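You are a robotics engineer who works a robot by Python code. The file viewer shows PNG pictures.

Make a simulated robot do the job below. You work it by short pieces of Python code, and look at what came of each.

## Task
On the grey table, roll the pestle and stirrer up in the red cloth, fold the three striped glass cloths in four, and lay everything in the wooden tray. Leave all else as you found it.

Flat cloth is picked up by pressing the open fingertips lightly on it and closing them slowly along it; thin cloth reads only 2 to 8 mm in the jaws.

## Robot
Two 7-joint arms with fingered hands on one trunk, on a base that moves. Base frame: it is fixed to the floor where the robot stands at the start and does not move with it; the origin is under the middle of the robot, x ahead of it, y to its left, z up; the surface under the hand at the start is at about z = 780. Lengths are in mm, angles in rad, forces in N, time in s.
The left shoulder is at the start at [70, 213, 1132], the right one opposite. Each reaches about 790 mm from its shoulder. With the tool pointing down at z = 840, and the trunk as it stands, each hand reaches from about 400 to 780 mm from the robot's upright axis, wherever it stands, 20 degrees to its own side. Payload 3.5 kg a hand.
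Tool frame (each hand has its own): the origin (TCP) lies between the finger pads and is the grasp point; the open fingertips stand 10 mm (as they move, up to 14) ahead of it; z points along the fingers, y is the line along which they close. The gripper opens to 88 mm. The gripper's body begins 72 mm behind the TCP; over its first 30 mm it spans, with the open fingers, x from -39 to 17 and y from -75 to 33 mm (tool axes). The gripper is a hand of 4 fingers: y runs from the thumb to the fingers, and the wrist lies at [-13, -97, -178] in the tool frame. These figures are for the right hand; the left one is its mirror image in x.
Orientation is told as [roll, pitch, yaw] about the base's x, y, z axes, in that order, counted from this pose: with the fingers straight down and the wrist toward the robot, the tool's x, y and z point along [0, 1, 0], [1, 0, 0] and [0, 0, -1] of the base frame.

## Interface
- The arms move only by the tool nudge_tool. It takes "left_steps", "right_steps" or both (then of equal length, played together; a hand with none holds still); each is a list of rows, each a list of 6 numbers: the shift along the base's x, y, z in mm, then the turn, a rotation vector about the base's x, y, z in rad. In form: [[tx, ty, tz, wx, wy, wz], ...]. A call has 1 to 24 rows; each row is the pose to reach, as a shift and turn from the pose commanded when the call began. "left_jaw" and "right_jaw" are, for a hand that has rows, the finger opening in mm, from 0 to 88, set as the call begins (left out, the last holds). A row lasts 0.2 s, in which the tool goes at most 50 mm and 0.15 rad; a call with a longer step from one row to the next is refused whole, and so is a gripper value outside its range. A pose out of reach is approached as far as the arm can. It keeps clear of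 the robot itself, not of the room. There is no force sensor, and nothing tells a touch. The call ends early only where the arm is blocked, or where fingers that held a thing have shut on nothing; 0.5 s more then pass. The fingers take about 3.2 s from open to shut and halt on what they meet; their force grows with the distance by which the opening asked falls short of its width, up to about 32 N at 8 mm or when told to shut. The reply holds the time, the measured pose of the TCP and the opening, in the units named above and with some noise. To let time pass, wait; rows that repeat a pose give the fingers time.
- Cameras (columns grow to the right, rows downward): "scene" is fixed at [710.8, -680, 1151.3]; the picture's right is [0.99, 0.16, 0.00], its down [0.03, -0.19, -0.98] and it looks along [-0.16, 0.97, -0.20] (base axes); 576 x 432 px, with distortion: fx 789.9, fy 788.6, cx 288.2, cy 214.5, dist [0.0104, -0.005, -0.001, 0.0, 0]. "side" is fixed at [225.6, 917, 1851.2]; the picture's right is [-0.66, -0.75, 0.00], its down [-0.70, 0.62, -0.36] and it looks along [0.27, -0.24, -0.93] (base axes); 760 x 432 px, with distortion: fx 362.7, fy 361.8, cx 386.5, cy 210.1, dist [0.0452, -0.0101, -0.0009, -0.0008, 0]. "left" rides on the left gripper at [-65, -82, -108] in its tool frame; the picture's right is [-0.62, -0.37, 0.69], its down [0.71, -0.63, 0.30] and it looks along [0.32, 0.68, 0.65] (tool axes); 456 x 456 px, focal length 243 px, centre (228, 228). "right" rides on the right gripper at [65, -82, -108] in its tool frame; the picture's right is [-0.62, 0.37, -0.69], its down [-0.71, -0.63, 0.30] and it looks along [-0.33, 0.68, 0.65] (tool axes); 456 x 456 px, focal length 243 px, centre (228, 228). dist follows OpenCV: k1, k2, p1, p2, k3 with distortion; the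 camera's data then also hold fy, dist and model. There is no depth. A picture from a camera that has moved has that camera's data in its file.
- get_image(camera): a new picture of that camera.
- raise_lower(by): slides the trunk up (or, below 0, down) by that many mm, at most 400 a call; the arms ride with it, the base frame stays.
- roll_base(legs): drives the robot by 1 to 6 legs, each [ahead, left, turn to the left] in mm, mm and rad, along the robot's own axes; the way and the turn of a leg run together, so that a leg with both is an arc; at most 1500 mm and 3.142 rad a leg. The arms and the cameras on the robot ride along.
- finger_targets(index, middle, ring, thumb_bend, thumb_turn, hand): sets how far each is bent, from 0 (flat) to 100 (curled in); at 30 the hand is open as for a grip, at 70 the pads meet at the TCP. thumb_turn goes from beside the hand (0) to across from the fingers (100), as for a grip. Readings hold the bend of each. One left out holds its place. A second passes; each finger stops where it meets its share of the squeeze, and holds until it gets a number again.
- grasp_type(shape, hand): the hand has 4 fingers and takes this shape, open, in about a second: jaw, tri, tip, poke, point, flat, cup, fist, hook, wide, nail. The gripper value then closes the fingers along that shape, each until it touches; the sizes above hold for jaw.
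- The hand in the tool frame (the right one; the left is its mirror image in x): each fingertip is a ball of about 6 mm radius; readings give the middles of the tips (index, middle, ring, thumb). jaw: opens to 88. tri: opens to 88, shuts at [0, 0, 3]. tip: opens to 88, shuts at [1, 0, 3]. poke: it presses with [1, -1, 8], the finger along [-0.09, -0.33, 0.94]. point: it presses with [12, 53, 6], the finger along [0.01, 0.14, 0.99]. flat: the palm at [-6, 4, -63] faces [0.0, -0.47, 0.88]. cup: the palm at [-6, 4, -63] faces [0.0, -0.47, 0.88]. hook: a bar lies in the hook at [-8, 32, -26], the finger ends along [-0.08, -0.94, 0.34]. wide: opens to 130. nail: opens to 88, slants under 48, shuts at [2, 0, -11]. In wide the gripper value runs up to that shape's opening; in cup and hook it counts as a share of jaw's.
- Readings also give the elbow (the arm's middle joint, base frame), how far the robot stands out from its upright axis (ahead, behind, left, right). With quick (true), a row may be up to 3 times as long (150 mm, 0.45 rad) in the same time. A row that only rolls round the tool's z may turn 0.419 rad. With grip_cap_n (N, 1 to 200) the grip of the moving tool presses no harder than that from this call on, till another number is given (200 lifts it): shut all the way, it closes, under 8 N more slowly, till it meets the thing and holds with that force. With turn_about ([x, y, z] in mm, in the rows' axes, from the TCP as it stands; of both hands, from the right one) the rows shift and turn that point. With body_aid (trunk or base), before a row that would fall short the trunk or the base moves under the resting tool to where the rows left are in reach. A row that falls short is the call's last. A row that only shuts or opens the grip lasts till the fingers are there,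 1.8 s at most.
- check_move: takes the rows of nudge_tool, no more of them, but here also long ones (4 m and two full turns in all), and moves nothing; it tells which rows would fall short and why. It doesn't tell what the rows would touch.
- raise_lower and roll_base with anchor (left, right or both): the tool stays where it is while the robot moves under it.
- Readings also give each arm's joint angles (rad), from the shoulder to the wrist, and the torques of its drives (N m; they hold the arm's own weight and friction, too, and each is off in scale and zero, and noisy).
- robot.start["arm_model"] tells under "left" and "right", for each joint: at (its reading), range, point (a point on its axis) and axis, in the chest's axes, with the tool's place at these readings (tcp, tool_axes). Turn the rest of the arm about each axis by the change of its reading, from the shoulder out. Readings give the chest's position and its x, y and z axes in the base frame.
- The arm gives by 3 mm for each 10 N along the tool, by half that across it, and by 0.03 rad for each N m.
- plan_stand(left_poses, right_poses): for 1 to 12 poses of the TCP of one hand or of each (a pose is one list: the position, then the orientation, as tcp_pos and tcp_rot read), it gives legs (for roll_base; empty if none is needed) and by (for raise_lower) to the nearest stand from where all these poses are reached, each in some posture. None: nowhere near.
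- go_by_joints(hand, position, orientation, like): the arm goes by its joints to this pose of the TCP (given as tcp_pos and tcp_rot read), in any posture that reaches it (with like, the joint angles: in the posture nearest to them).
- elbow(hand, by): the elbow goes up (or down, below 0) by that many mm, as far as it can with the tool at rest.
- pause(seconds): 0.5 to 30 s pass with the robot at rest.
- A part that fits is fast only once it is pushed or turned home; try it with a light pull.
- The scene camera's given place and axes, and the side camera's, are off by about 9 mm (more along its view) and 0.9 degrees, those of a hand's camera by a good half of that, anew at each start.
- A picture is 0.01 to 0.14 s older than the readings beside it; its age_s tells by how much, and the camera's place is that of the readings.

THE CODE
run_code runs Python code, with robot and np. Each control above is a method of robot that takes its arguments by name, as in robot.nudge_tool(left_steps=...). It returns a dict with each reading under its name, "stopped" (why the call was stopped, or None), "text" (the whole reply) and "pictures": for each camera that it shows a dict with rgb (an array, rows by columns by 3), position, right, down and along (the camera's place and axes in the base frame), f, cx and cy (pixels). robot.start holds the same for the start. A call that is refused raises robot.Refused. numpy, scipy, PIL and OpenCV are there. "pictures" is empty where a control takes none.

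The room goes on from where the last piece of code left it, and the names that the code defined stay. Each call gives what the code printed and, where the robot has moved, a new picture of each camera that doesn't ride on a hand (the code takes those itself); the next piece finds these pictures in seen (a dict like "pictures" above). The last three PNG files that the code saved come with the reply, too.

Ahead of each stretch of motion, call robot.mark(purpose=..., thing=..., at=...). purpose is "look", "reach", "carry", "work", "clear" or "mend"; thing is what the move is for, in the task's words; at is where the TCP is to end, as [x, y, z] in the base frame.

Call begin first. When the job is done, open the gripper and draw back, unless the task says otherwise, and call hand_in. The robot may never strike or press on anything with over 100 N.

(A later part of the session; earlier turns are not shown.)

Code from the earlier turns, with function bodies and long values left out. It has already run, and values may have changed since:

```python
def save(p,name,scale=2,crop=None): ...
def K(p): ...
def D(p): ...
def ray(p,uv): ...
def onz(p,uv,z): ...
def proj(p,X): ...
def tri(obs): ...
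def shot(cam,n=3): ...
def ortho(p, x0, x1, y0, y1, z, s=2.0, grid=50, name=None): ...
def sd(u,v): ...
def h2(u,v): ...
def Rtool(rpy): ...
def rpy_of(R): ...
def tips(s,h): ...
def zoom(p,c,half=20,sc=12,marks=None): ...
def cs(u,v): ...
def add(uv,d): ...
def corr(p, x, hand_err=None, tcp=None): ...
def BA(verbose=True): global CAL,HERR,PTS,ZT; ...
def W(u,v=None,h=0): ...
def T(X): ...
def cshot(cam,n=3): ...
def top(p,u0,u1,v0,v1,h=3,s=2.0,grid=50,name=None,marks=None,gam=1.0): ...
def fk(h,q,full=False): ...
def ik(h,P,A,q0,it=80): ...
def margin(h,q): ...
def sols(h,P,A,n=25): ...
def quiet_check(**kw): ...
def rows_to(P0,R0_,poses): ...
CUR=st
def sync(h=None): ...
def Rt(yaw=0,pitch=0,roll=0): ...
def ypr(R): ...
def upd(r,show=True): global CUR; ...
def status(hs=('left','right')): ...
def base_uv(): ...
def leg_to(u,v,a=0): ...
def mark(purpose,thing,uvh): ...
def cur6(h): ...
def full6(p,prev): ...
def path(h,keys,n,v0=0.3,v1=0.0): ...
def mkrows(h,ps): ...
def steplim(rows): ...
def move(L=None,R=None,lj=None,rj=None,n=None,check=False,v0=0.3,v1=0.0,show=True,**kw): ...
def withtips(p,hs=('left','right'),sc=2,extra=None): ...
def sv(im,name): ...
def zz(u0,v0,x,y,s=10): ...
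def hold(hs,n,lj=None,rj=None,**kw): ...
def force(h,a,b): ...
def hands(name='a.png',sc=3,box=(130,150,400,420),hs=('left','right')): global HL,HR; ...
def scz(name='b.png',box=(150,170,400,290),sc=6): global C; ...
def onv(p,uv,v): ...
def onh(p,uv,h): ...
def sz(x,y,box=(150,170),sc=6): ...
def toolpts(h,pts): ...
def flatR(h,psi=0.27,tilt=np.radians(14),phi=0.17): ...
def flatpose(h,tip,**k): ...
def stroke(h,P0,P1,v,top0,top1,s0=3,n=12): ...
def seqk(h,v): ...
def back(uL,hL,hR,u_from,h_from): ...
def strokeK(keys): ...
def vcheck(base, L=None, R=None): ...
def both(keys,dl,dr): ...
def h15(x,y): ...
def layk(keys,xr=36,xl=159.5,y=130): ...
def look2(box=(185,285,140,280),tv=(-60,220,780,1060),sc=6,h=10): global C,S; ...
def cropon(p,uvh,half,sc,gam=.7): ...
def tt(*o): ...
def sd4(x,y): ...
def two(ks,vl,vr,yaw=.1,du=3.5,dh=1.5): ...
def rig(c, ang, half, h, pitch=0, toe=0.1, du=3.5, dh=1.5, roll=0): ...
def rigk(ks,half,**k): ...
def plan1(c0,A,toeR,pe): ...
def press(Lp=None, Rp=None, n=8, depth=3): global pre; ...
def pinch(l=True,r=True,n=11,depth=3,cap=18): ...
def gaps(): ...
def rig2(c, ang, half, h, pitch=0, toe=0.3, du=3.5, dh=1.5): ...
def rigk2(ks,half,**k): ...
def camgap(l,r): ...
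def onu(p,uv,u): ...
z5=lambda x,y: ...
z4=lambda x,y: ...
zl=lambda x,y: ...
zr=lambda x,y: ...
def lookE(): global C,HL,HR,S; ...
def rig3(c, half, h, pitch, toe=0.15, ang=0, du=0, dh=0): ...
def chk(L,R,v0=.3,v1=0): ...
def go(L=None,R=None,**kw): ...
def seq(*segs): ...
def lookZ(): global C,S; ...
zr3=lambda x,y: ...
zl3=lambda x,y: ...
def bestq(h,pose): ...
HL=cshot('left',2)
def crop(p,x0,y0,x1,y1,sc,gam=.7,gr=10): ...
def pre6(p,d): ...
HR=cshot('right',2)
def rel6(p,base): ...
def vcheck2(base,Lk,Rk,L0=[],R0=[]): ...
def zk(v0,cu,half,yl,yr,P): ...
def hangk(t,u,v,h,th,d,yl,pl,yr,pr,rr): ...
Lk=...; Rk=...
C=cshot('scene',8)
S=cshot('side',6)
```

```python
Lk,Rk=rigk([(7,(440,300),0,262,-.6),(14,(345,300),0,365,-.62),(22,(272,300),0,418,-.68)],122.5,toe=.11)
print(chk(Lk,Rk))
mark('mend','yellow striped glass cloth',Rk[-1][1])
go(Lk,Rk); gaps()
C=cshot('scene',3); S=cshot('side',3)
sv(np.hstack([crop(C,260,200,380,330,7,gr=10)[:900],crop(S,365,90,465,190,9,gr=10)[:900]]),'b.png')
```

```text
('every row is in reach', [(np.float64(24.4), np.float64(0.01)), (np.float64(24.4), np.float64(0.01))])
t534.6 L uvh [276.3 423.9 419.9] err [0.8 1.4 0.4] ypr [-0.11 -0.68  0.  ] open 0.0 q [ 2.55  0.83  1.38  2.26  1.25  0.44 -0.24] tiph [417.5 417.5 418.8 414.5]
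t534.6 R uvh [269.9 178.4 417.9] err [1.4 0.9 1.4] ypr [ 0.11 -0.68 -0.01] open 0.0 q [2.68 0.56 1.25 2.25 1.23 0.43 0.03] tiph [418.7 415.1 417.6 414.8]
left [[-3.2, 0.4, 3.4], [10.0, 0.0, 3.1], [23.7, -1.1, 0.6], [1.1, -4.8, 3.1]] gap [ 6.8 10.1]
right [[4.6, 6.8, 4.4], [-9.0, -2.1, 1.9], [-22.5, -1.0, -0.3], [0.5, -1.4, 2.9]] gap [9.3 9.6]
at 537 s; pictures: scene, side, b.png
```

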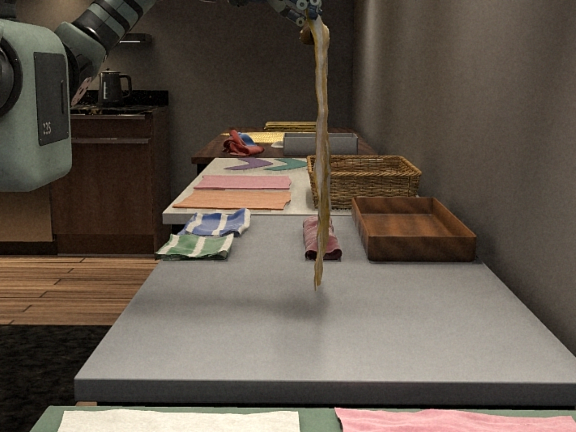

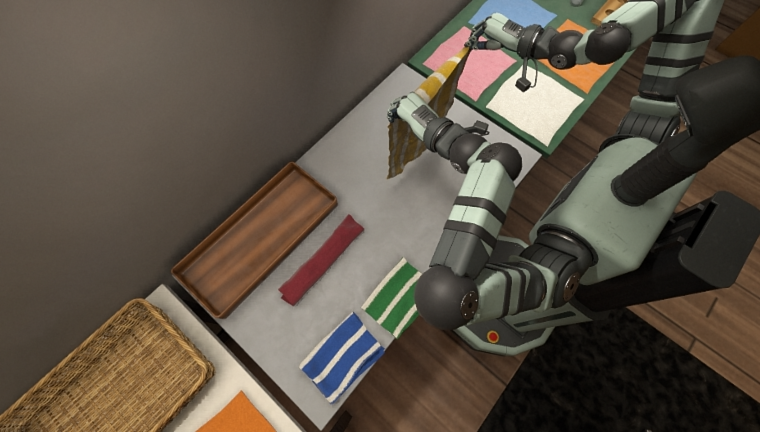

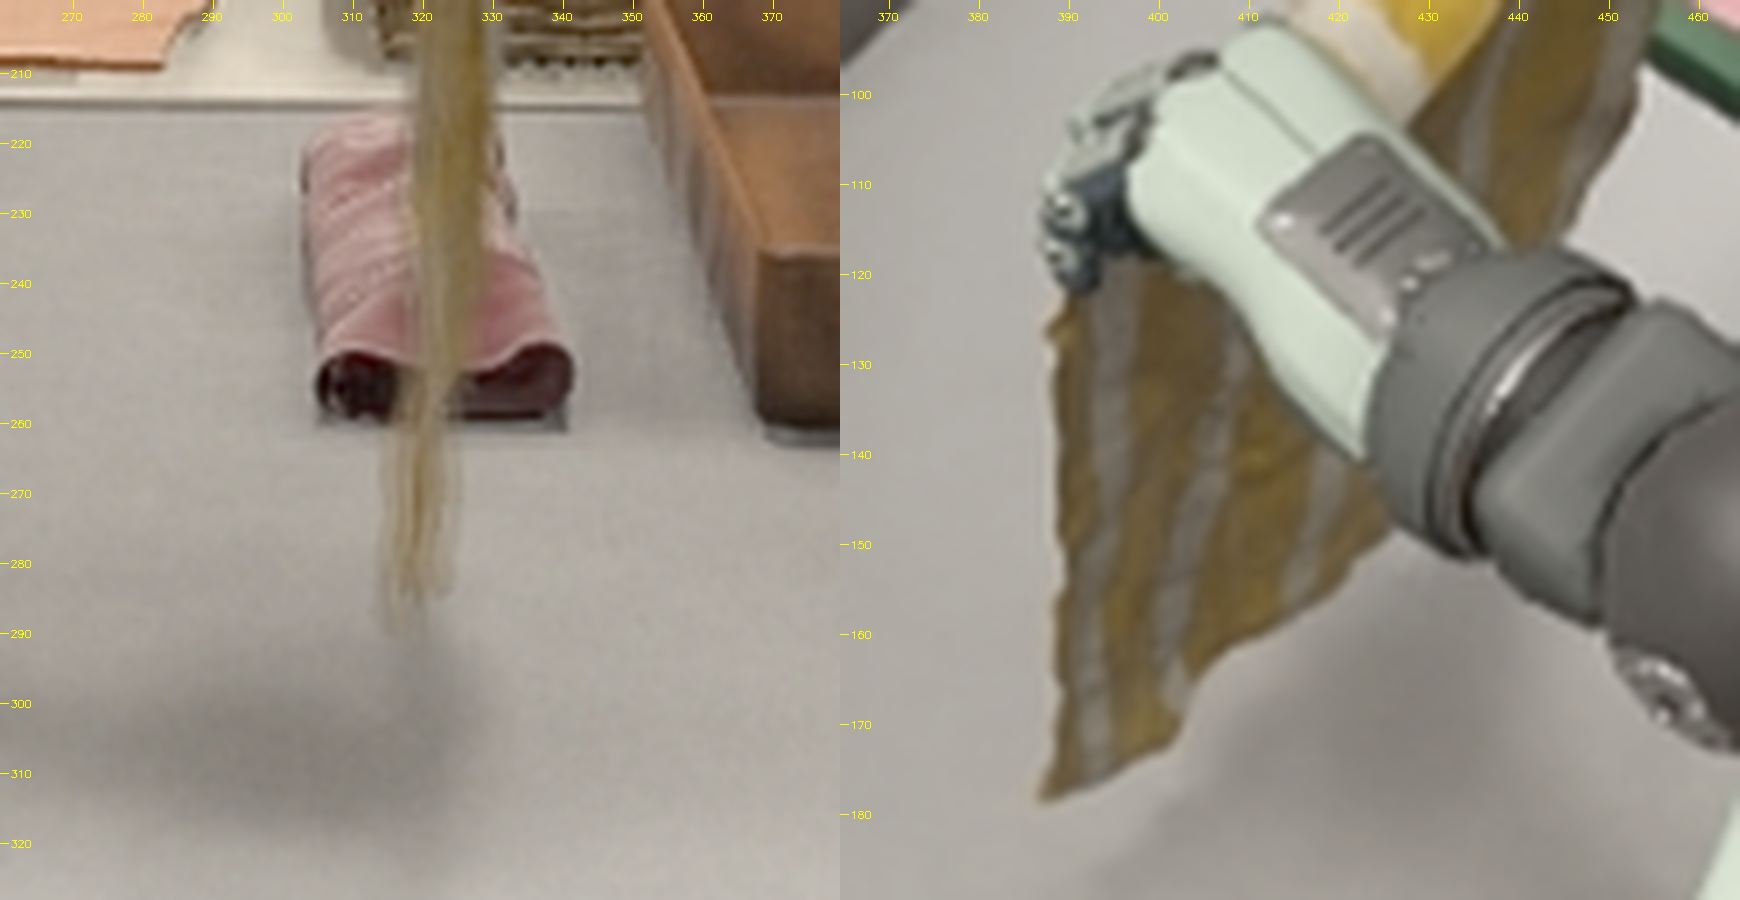

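```python
print([onh(S,px,50) for px in [(387,178),(401,172),(404,164),(420,154)]])
for bu in (-535,-550):
  for dz in (0,45):
    ks=[(0,(bu+494,300),0,335,-.68),(0,(60,300),0,270,-.65),(0,(160,300),0,205,-.65),(0,(250,300),0,150,-.65),(0,(175,300),0,135,-.7),(0,(85,300),0,80,-.7),(0,(22,300),0,25,-.7),(0,(-25,300),0,32,-.7)]
    print(bu,dz,vcheck2((bu,290,0,dz),*rigk(ks,122,toe=.11))[:400])
```

```text
[array([315.7, 413.9,  50. ]), array([296.2, 370. ,  50. ]), array([307. , 342.4,  50. ]), array([291.3, 282.1,  50. ])]
-535 0 every row is in reach
-535 45 every row is in reach
-550 0 every row is in reach
-550 45 every row is in reach
at 537 s; pictures: scene, side
```

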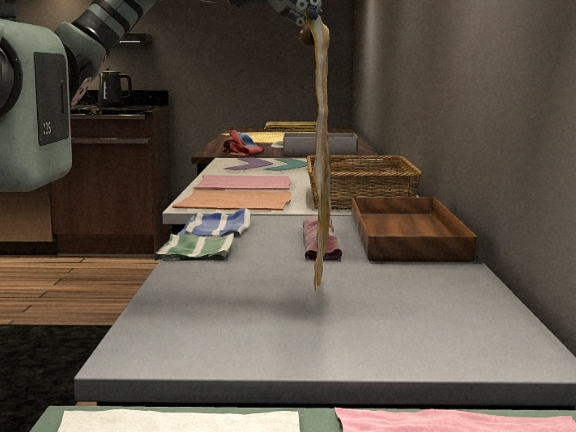

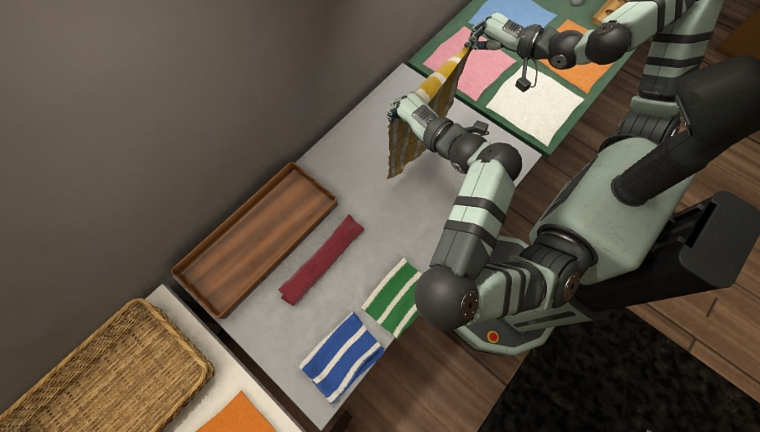

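```python
mark('mend','yellow striped glass cloth',(-58,178,417))
upd(robot.roll_base(legs=[leg_to(-550,275)]),False); sync(); print(base_uv()); status(); gaps()
C=cshot('scene',1); S=cshot('side',1)
sv(np.hstack([crop(C,20,170,160,300,7,gr=10)[:900],crop(S,460,140,560,240,9,gr=10)[:900]]),'b.png')
```

```text
(array([-550.6,  269.6]), 0.0, 1142.0)
t539.6 L uvh [-51.4 423.8 422.3] err [0. 0. 0.] ypr [-0.11 -0.68  0.  ] open 0.0 q [ 2.61  0.84  1.4   2.34  1.31  0.41 -0.16] tiph [419.9 419.9 421.2 416.9]
t539.6 R uvh [-58.5 176.6 420.2] err [0. 0. 0.] ypr [ 0.11 -0.68 -0.01] open 0.0 q [2.74 0.56 1.27 2.32 1.28 0.39 0.11] tiph [421.1 417.4 419.9 417.1]
left [[-3.2, 0.4, 3.4], [10.0, 0.0, 3.1], [23.7, -1.1, 0.6], [1.1, -4.8, 3.1]] gap [ 6.8 10.1]
right [[4.6, 6.8, 4.4], [-9.0, -2.1, 1.9], [-22.5, -1.0, -0.3], [0.5, -1.4, 2.9]] gap [9.3 9.6]
at 541 s; pictures: scene, side, b.png
```

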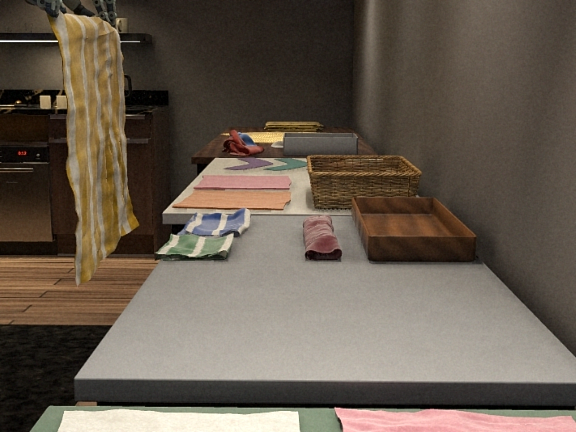

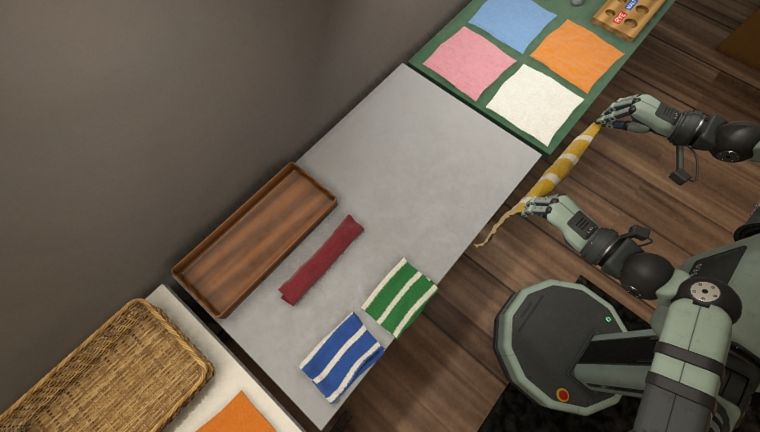

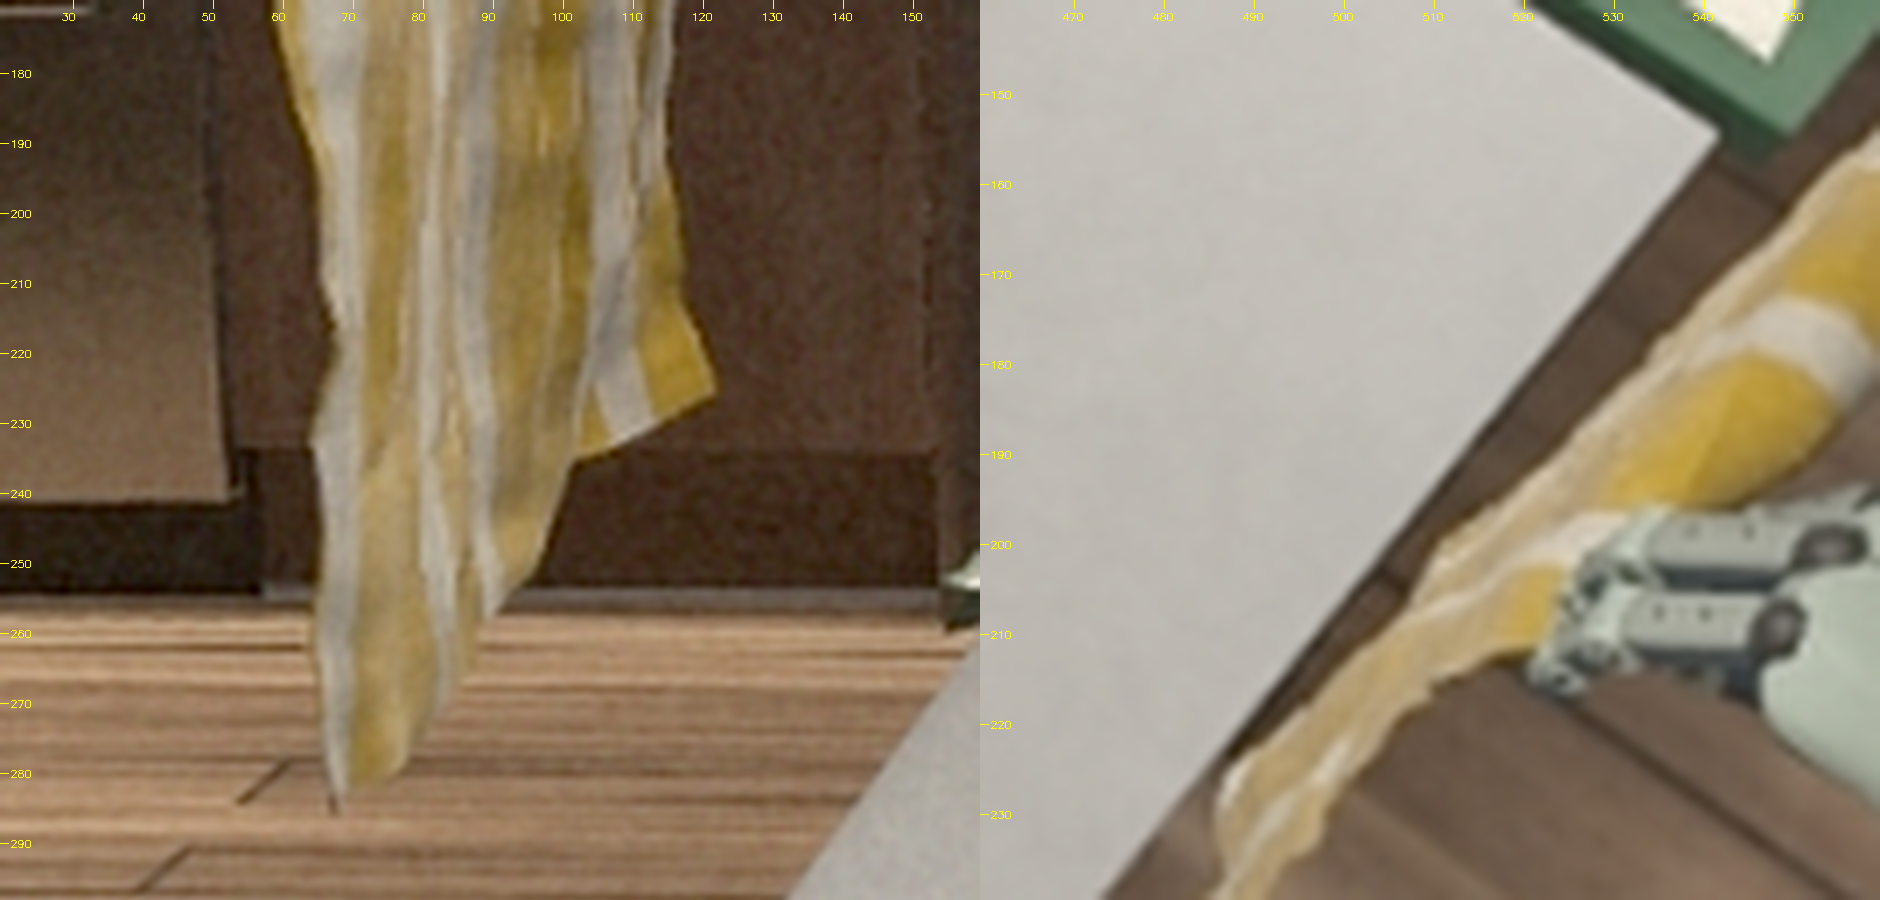

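```python
C=cshot('scene',1); S=cshot('side',1)
sv(np.hstack([crop(C,40,0,160,300,4,gr=10),crop(S,460,150,560,270,10,gr=10)]),'b.png')
for px,v in [((67,285),175),((82,273),240),((90,257),298),((101,237),356),((111,231),412),((121,226),435)]: print(onv(C,px,v))
hands(sc=1.8,box=(0,0,456,456))
```

```text
[-54.5 175.   60.5]
[-51.7 240.   60.2]
[-54.8 298.   69.8]
[-51.7 356.   88.1]
[-49.1 412.   86.2]
[-37.7 435.   90.1]
at 544 s; pictures: b.png, a.png
```

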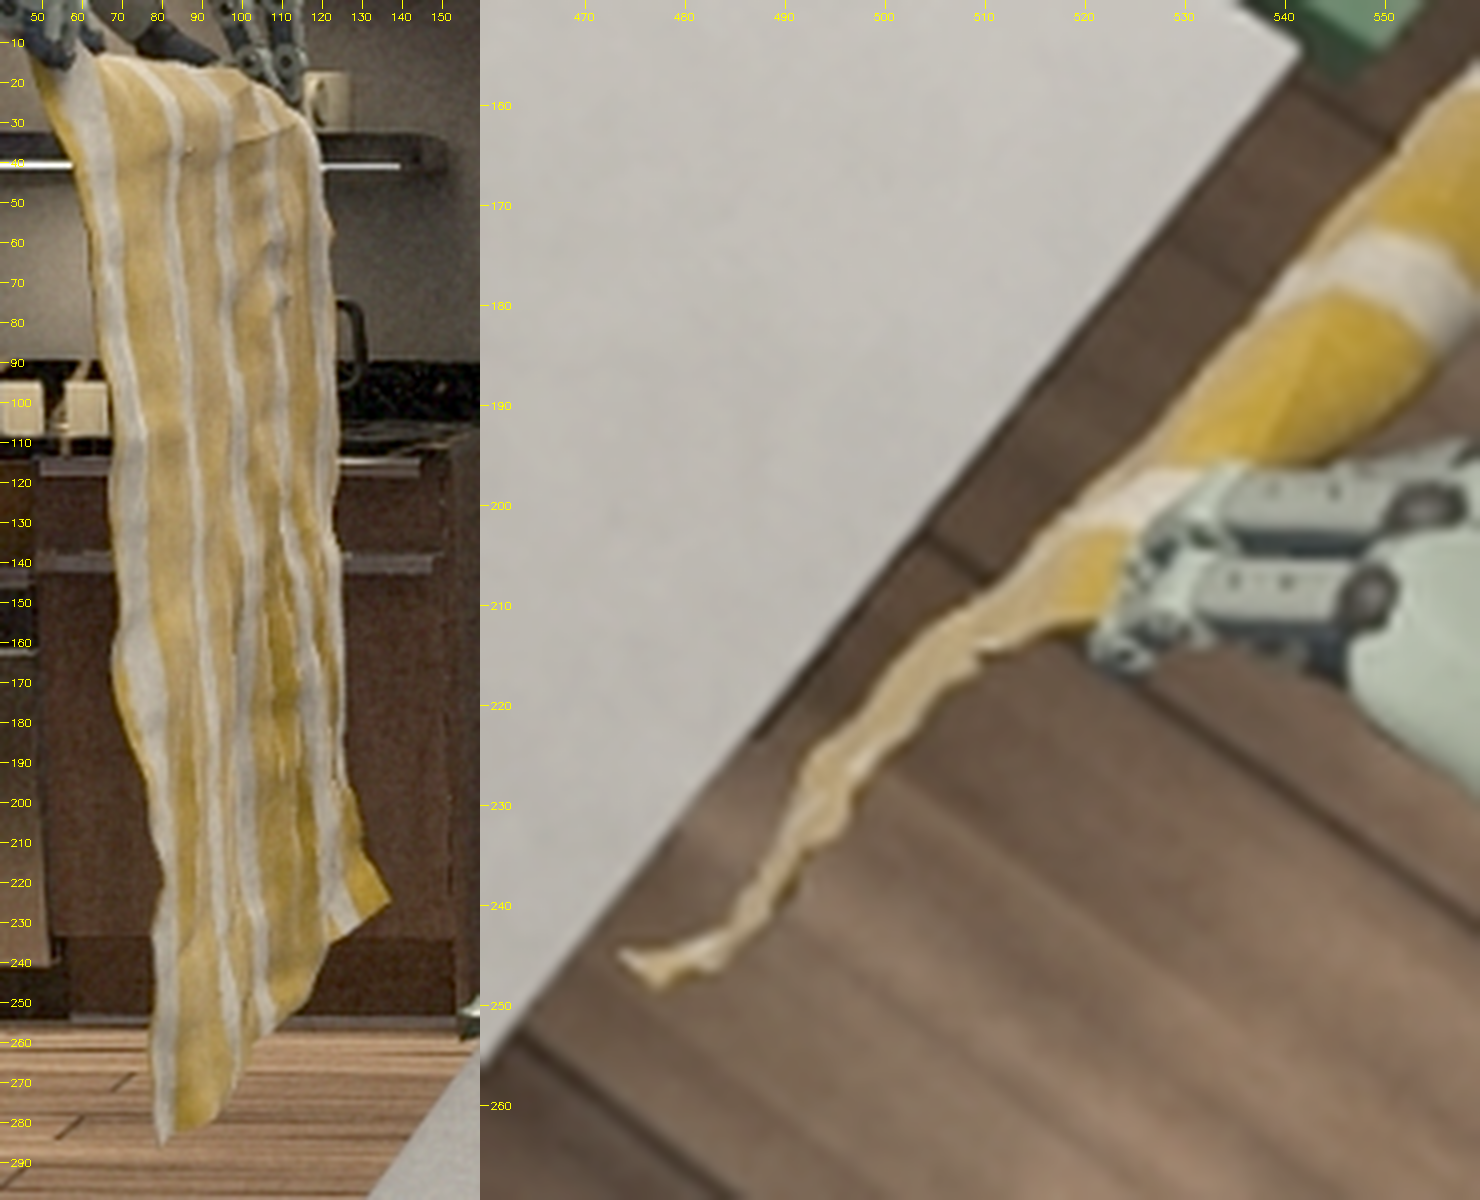

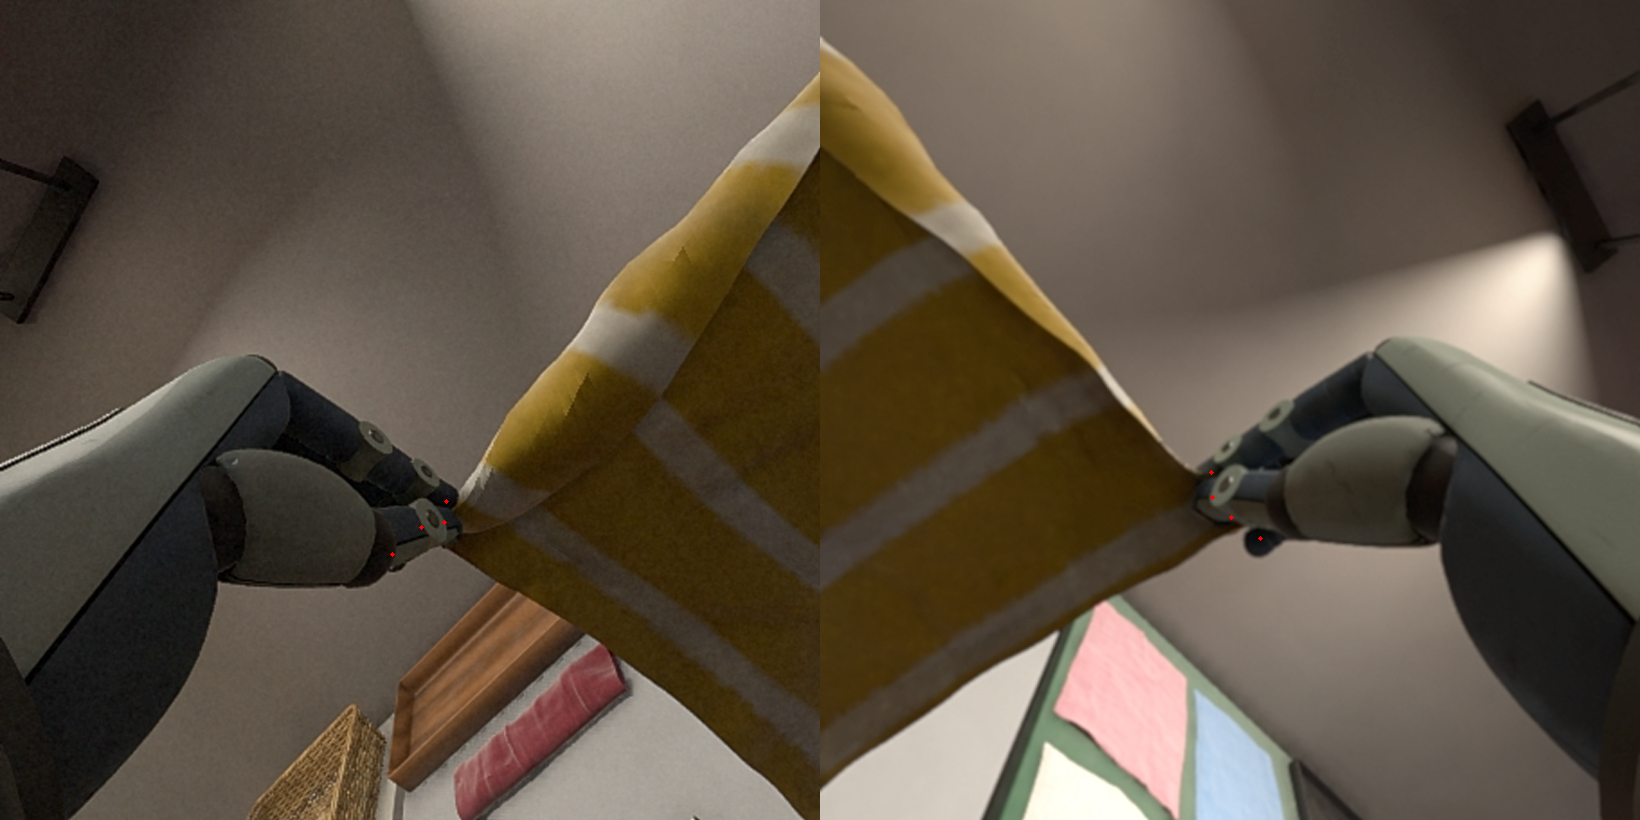

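```python
Lk,Rk=rigk([(5,(-60,300),0,345,-.68),(9,(-42,300),0,285,-.68),(14,(55,300),0,248,-.66),(19,(165,300),0,205,-.65),(24,(248,300),0,155,-.65)],122.5,toe=.11)
print(chk(Lk,Rk))
mark('work','yellow striped glass cloth',Rk[-1][1])
go(Lk,Rk); gaps()
C=cshot('scene',3); S=cshot('side',3); hands(sc=1.8,box=(0,0,456,456))
sv(crop(C,70,150,330,350,5,gr=20),'b.png'); top(S,-60,340,100,500,3,2.5,name='c.png',gam=.7)
```

```text
('every row is in reach', [(np.float64(25.7), np.float64(0.005)), (np.float64(25.7), np.float64(0.005))])
t549.2 L uvh [256.  429.6 158.3] err [4.5 7.1 1.8] ypr [-0.1  -0.66  0.  ] open 0.0 q [ 1.7   0.39  0.98  1.06  0.06  0.45 -1.02] tiph [155.8 155.9 157.2 152.9]
t549.2 R uvh [249.3 173.6 157.8] err [ 4.8 -3.9  4.3] ypr [ 0.1  -0.66 -0.  ] open 0.0 q [ 1.84  0.15  0.63  1.06  0.13  0.51 -0.58] tiph [158.5 155.  157.5 154.7]
left [[-3.2, 0.4, 3.4], [10.0, 0.0, 3.1], [23.7, -1.1, 0.6], [1.1, -4.8, 3.1]] gap [ 6.8 10.1]
right [[4.6, 6.8, 4.4], [-9.0, -2.1, 1.9], [-22.5, -1.0, -0.3], [0.5, -1.4, 2.9]] gap [9.3 9.6]
at 551 s; pictures: scene, side, a.png, b.png, c.png
```

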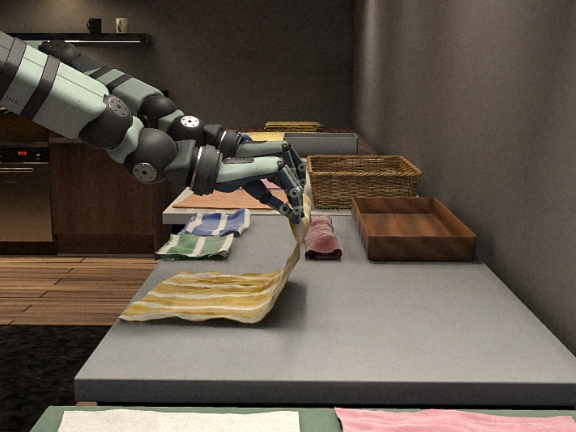

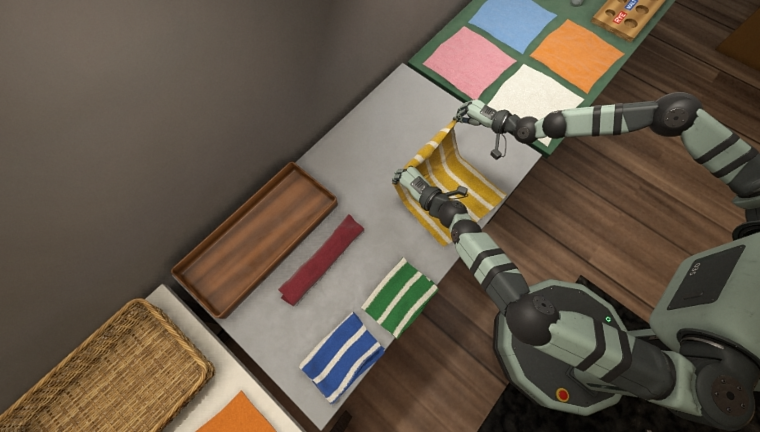

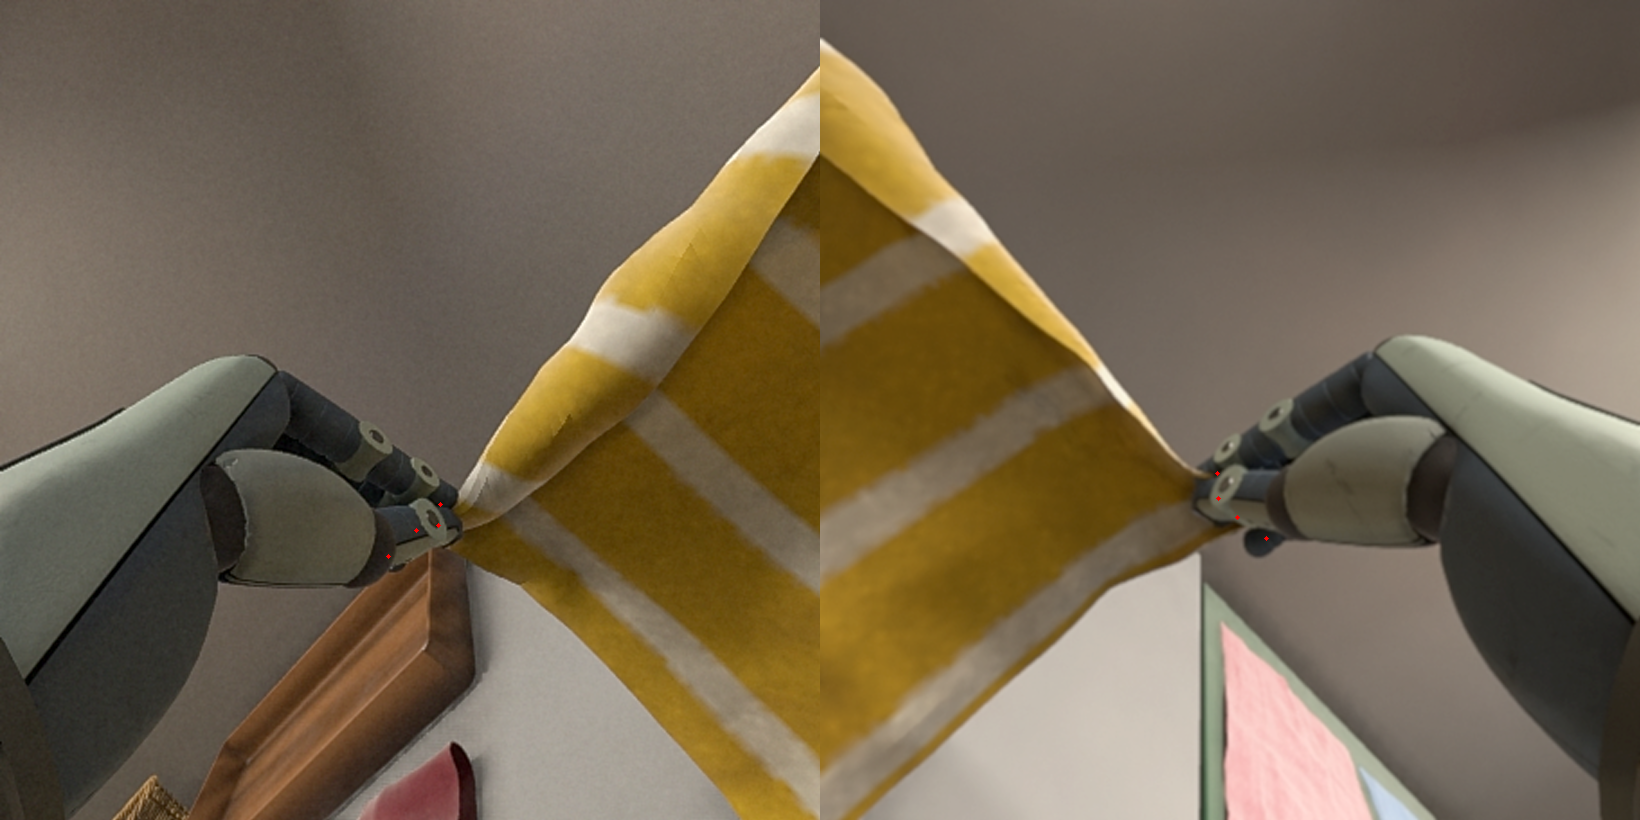

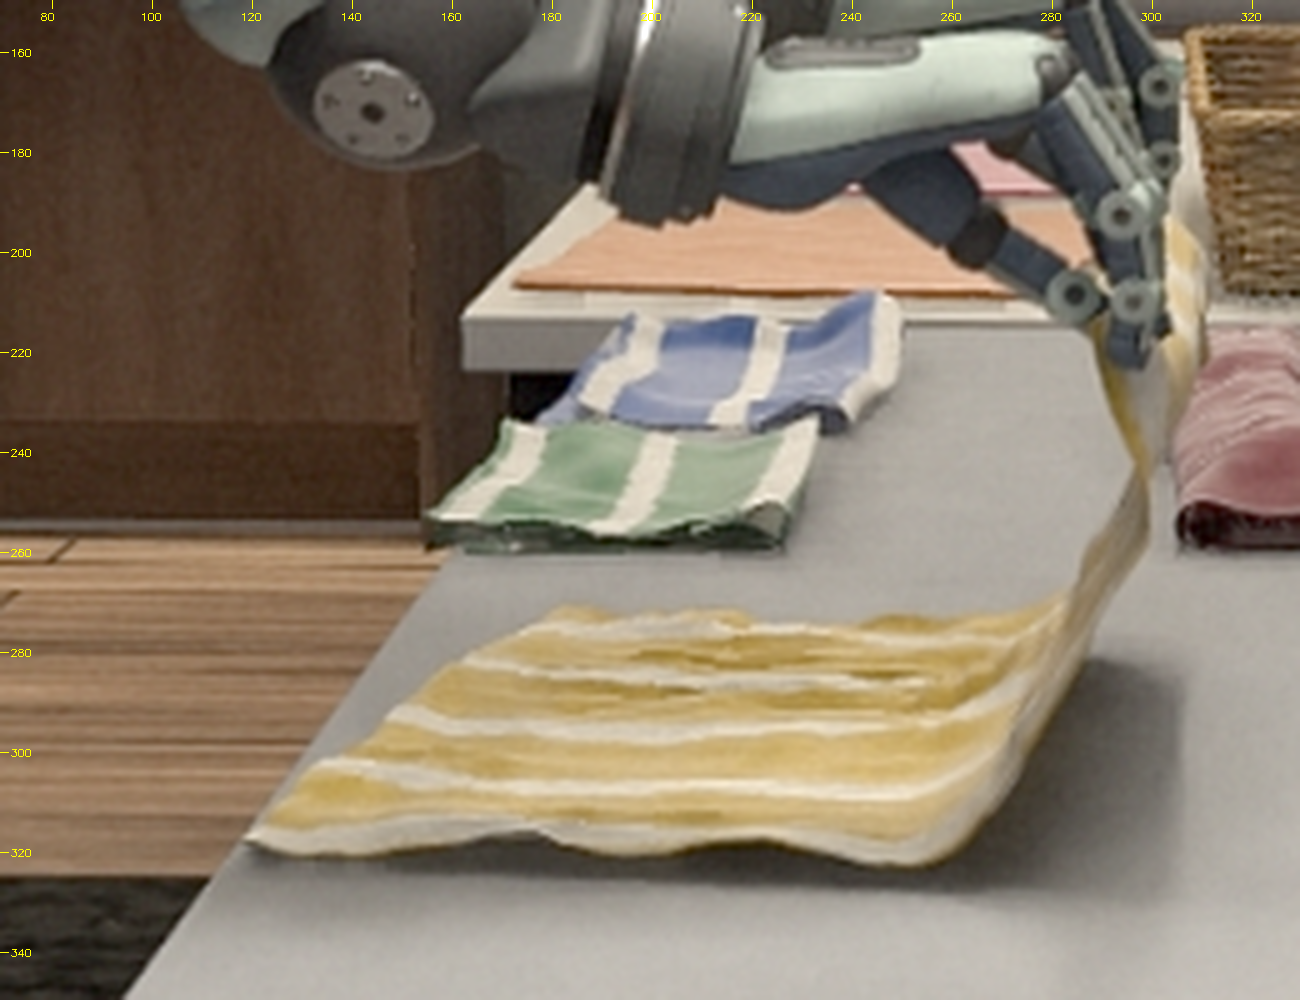

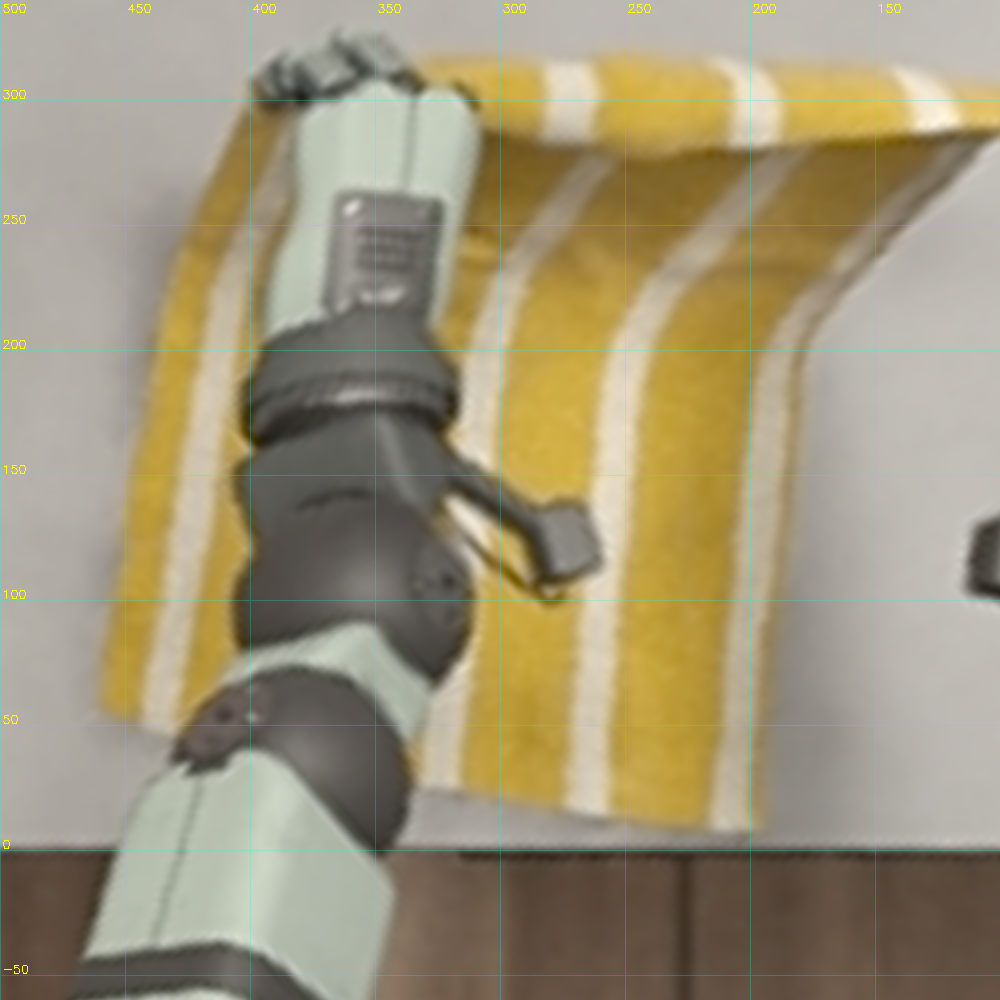

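```python
Lk,Rk=rigk([(7,(182,307),-.07,138,-.68),(14,(112,318),-.15,88,-.75),(20,(72,323),-.2,50,-.8)],123,toe=.11)
print(chk(Lk,Rk),Lk[-1],Rk[-1])
mark('work','yellow striped glass cloth',(18,205,24))
go(Lk,Rk); gaps()
C=cshot('scene',3); S=cshot('side',3); hands(sc=1.8,box=(0,0,456,456))
sv(crop(C,80,210,300,350,6,gr=20),'b.png'); top(S,-60,300,120,520,3,2.8,name='c.png',gam=.7)
```

```text
('every row is in reach', [(np.float64(12.3), np.float64(0.016)), (np.float64(14.7), np.float64(0.016))]) (20, (np.float64(99.93632768779253), np.float64(443.5481890744727), 51.5, -0.31, -0.8, 0)) (20, (np.float64(44.06367231220747), np.float64(202.4518109255273), 48.5, -0.09000000000000001, -0.8, 0))
t555.8 L uvh [100.9 443.8  49.6] err [ 1.   0.3 -1.9] ypr [-0.3 -0.8 -0. ] open 0.0 q [ 1.52  0.66  0.62  1.57 -0.87  0.6  -1.54] tiph [47.5 47.4 48.3 44.4]
t555.8 R uvh [ 44.8 201.5  46. ] err [ 0.8 -1.  -2.5] ypr [-0.09 -0.8   0.  ] open 0.0 q [ 1.58  0.23  0.83  1.77  0.42  1.59 -0.41] tiph [47.8 42.4 45.5 43.1]
left [[-3.2, 0.4, 3.4], [10.0, 0.0, 3.1], [23.7, -1.1, 0.6], [1.1, -4.5, 2.8]] gap [ 6.5 10. ]
right [[4.6, 6.8, 4.4], [-9.5, -3.4, 1.7], [-22.5, -1.0, -0.3], [0.9, -1.1, 3.0]] gap [ 8.8 10.7]
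at 556 s; pictures: scene, side, a.png, b.png, c.png
```

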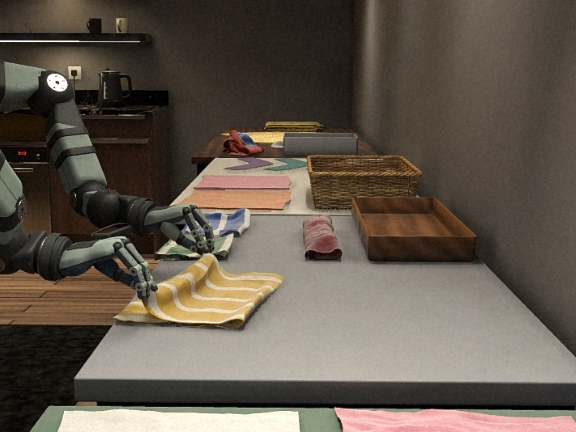

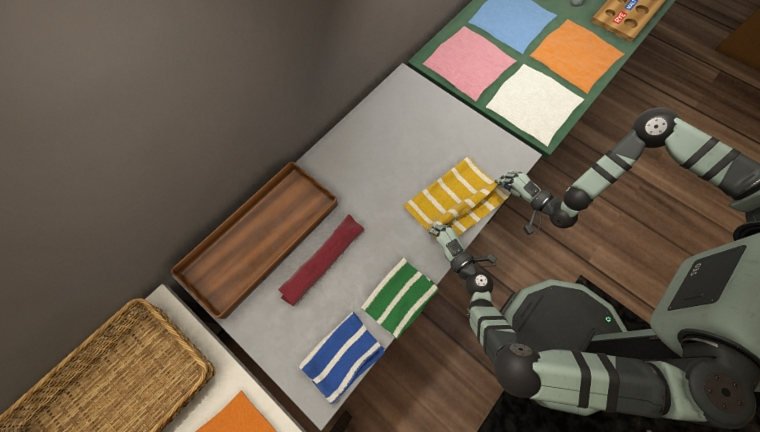

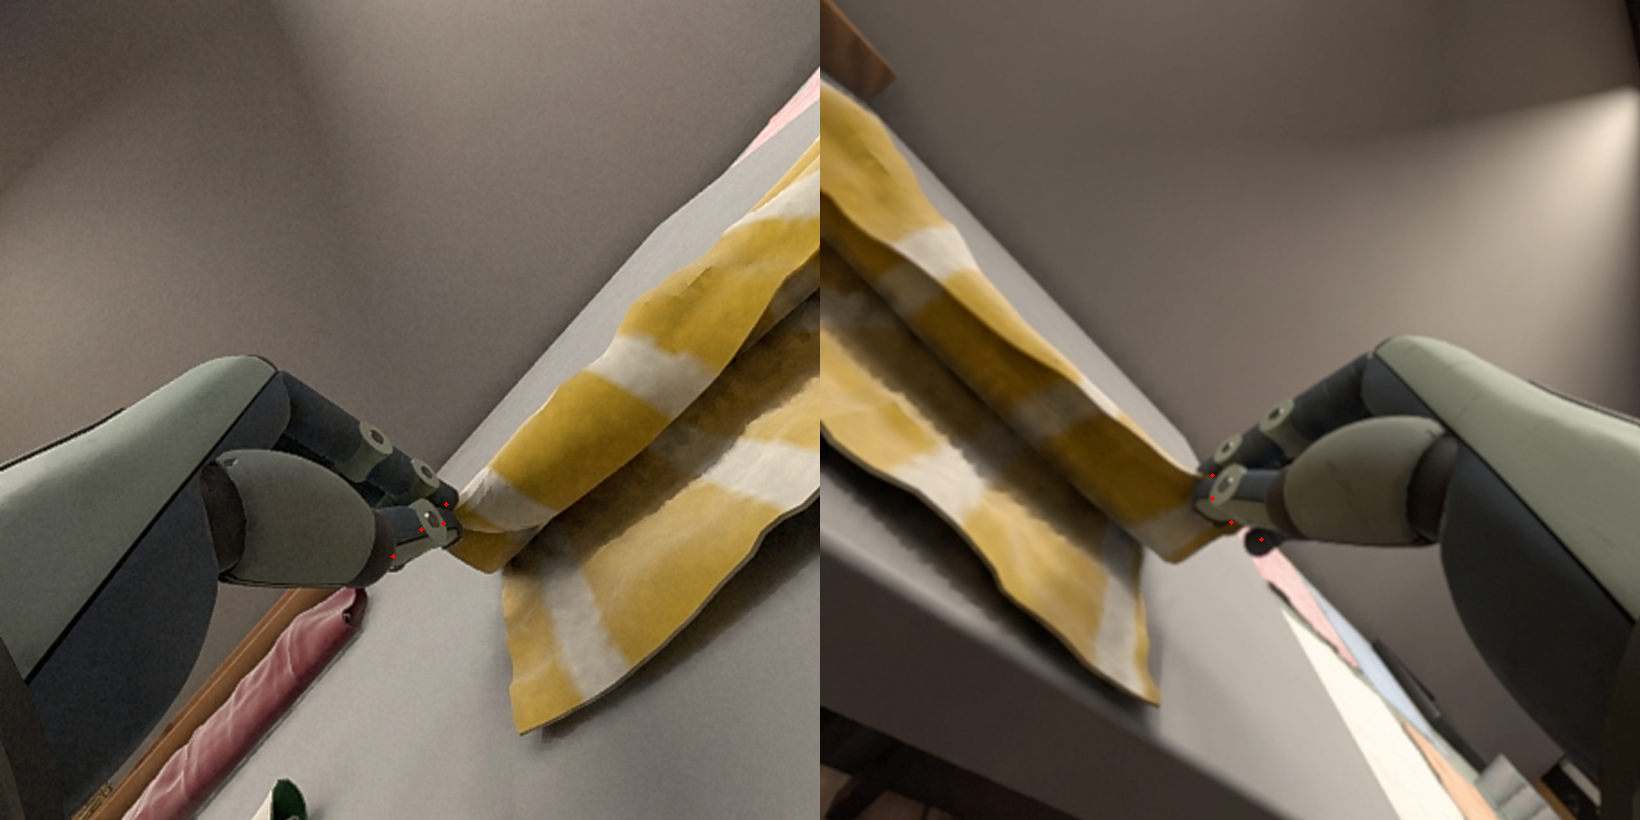

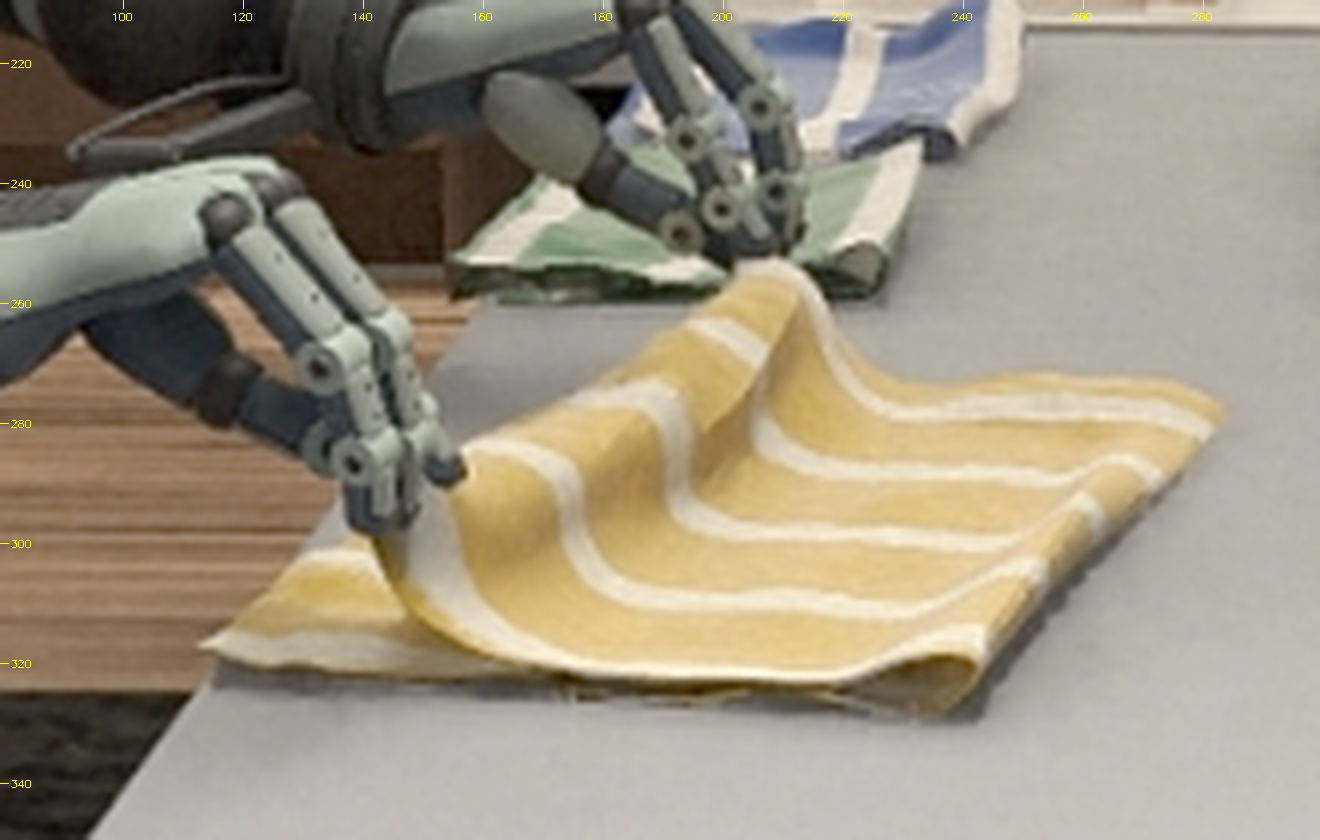

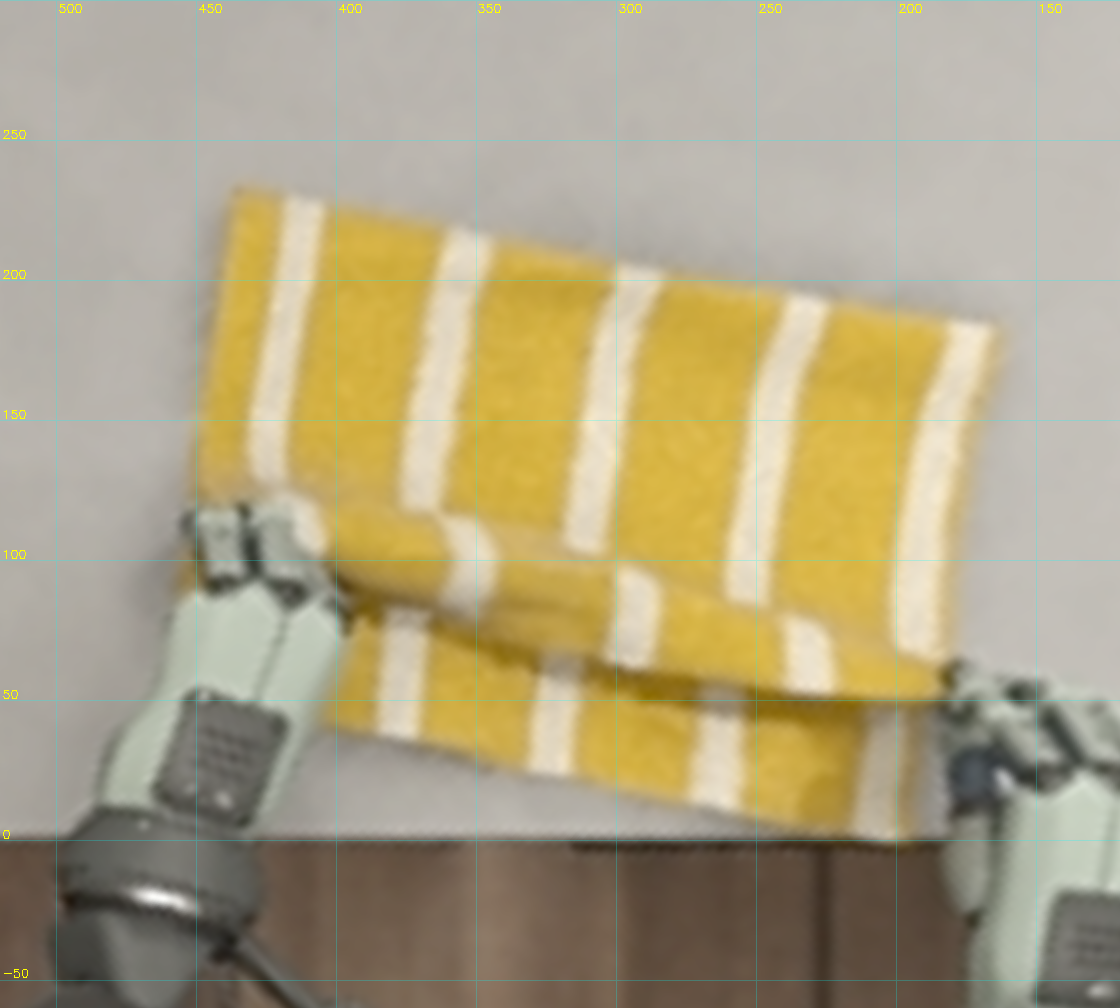

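```python
print(onh(HL,(289,408),8),onh(HR,(188,392),8))
go([(8,(85,449,26,-.33,-.82,0))],[(8,(9,211,24,-.12,-.85,0))]); gaps()
C=cshot('scene',3); S=cshot('side',3); hands(sc=1.8,box=(0,0,456,456))
sv(crop(C,80,210,300,350,6,gr=20),'b.png'); top(S,-60,300,120,520,8,2.8,name='c.png',gam=.7)
```

```text
[ 55.4 461.9   8. ] [ -5.1 200.8   8. ]
t558.0 L uvh [ 86.1 449.6  23.5] err [ 1.1  0.6 -2.5] ypr [-0.32 -0.82 -0.01] open 0.0 q [ 1.43  0.65  0.59  1.5  -1.    0.56 -1.58] tiph [21.5 21.3 22.2 18.3]
t558.0 R uvh [  9.9 210.1  21.7] err [ 0.9 -0.9 -2.3] ypr [-0.12 -0.85  0.  ] open 0.0 q [ 1.46  0.18  0.82  1.76  0.4   1.78 -0.4 ] tiph [23.9 18.  21.1 18.9]
left [[-3.2, 0.4, 3.4], [10.0, 0.0, 3.1], [23.7, -1.1, 0.6], [1.1, -4.5, 2.8]] gap [ 6.5 10. ]
right [[4.6, 6.8, 4.4], [-9.5, -3.4, 1.7], [-22.5, -1.0, -0.3], [0.9, -1.1, 3.0]] gap [ 8.8 10.7]
at 558 s; pictures: scene, side, a.png, b.png, c.png
```

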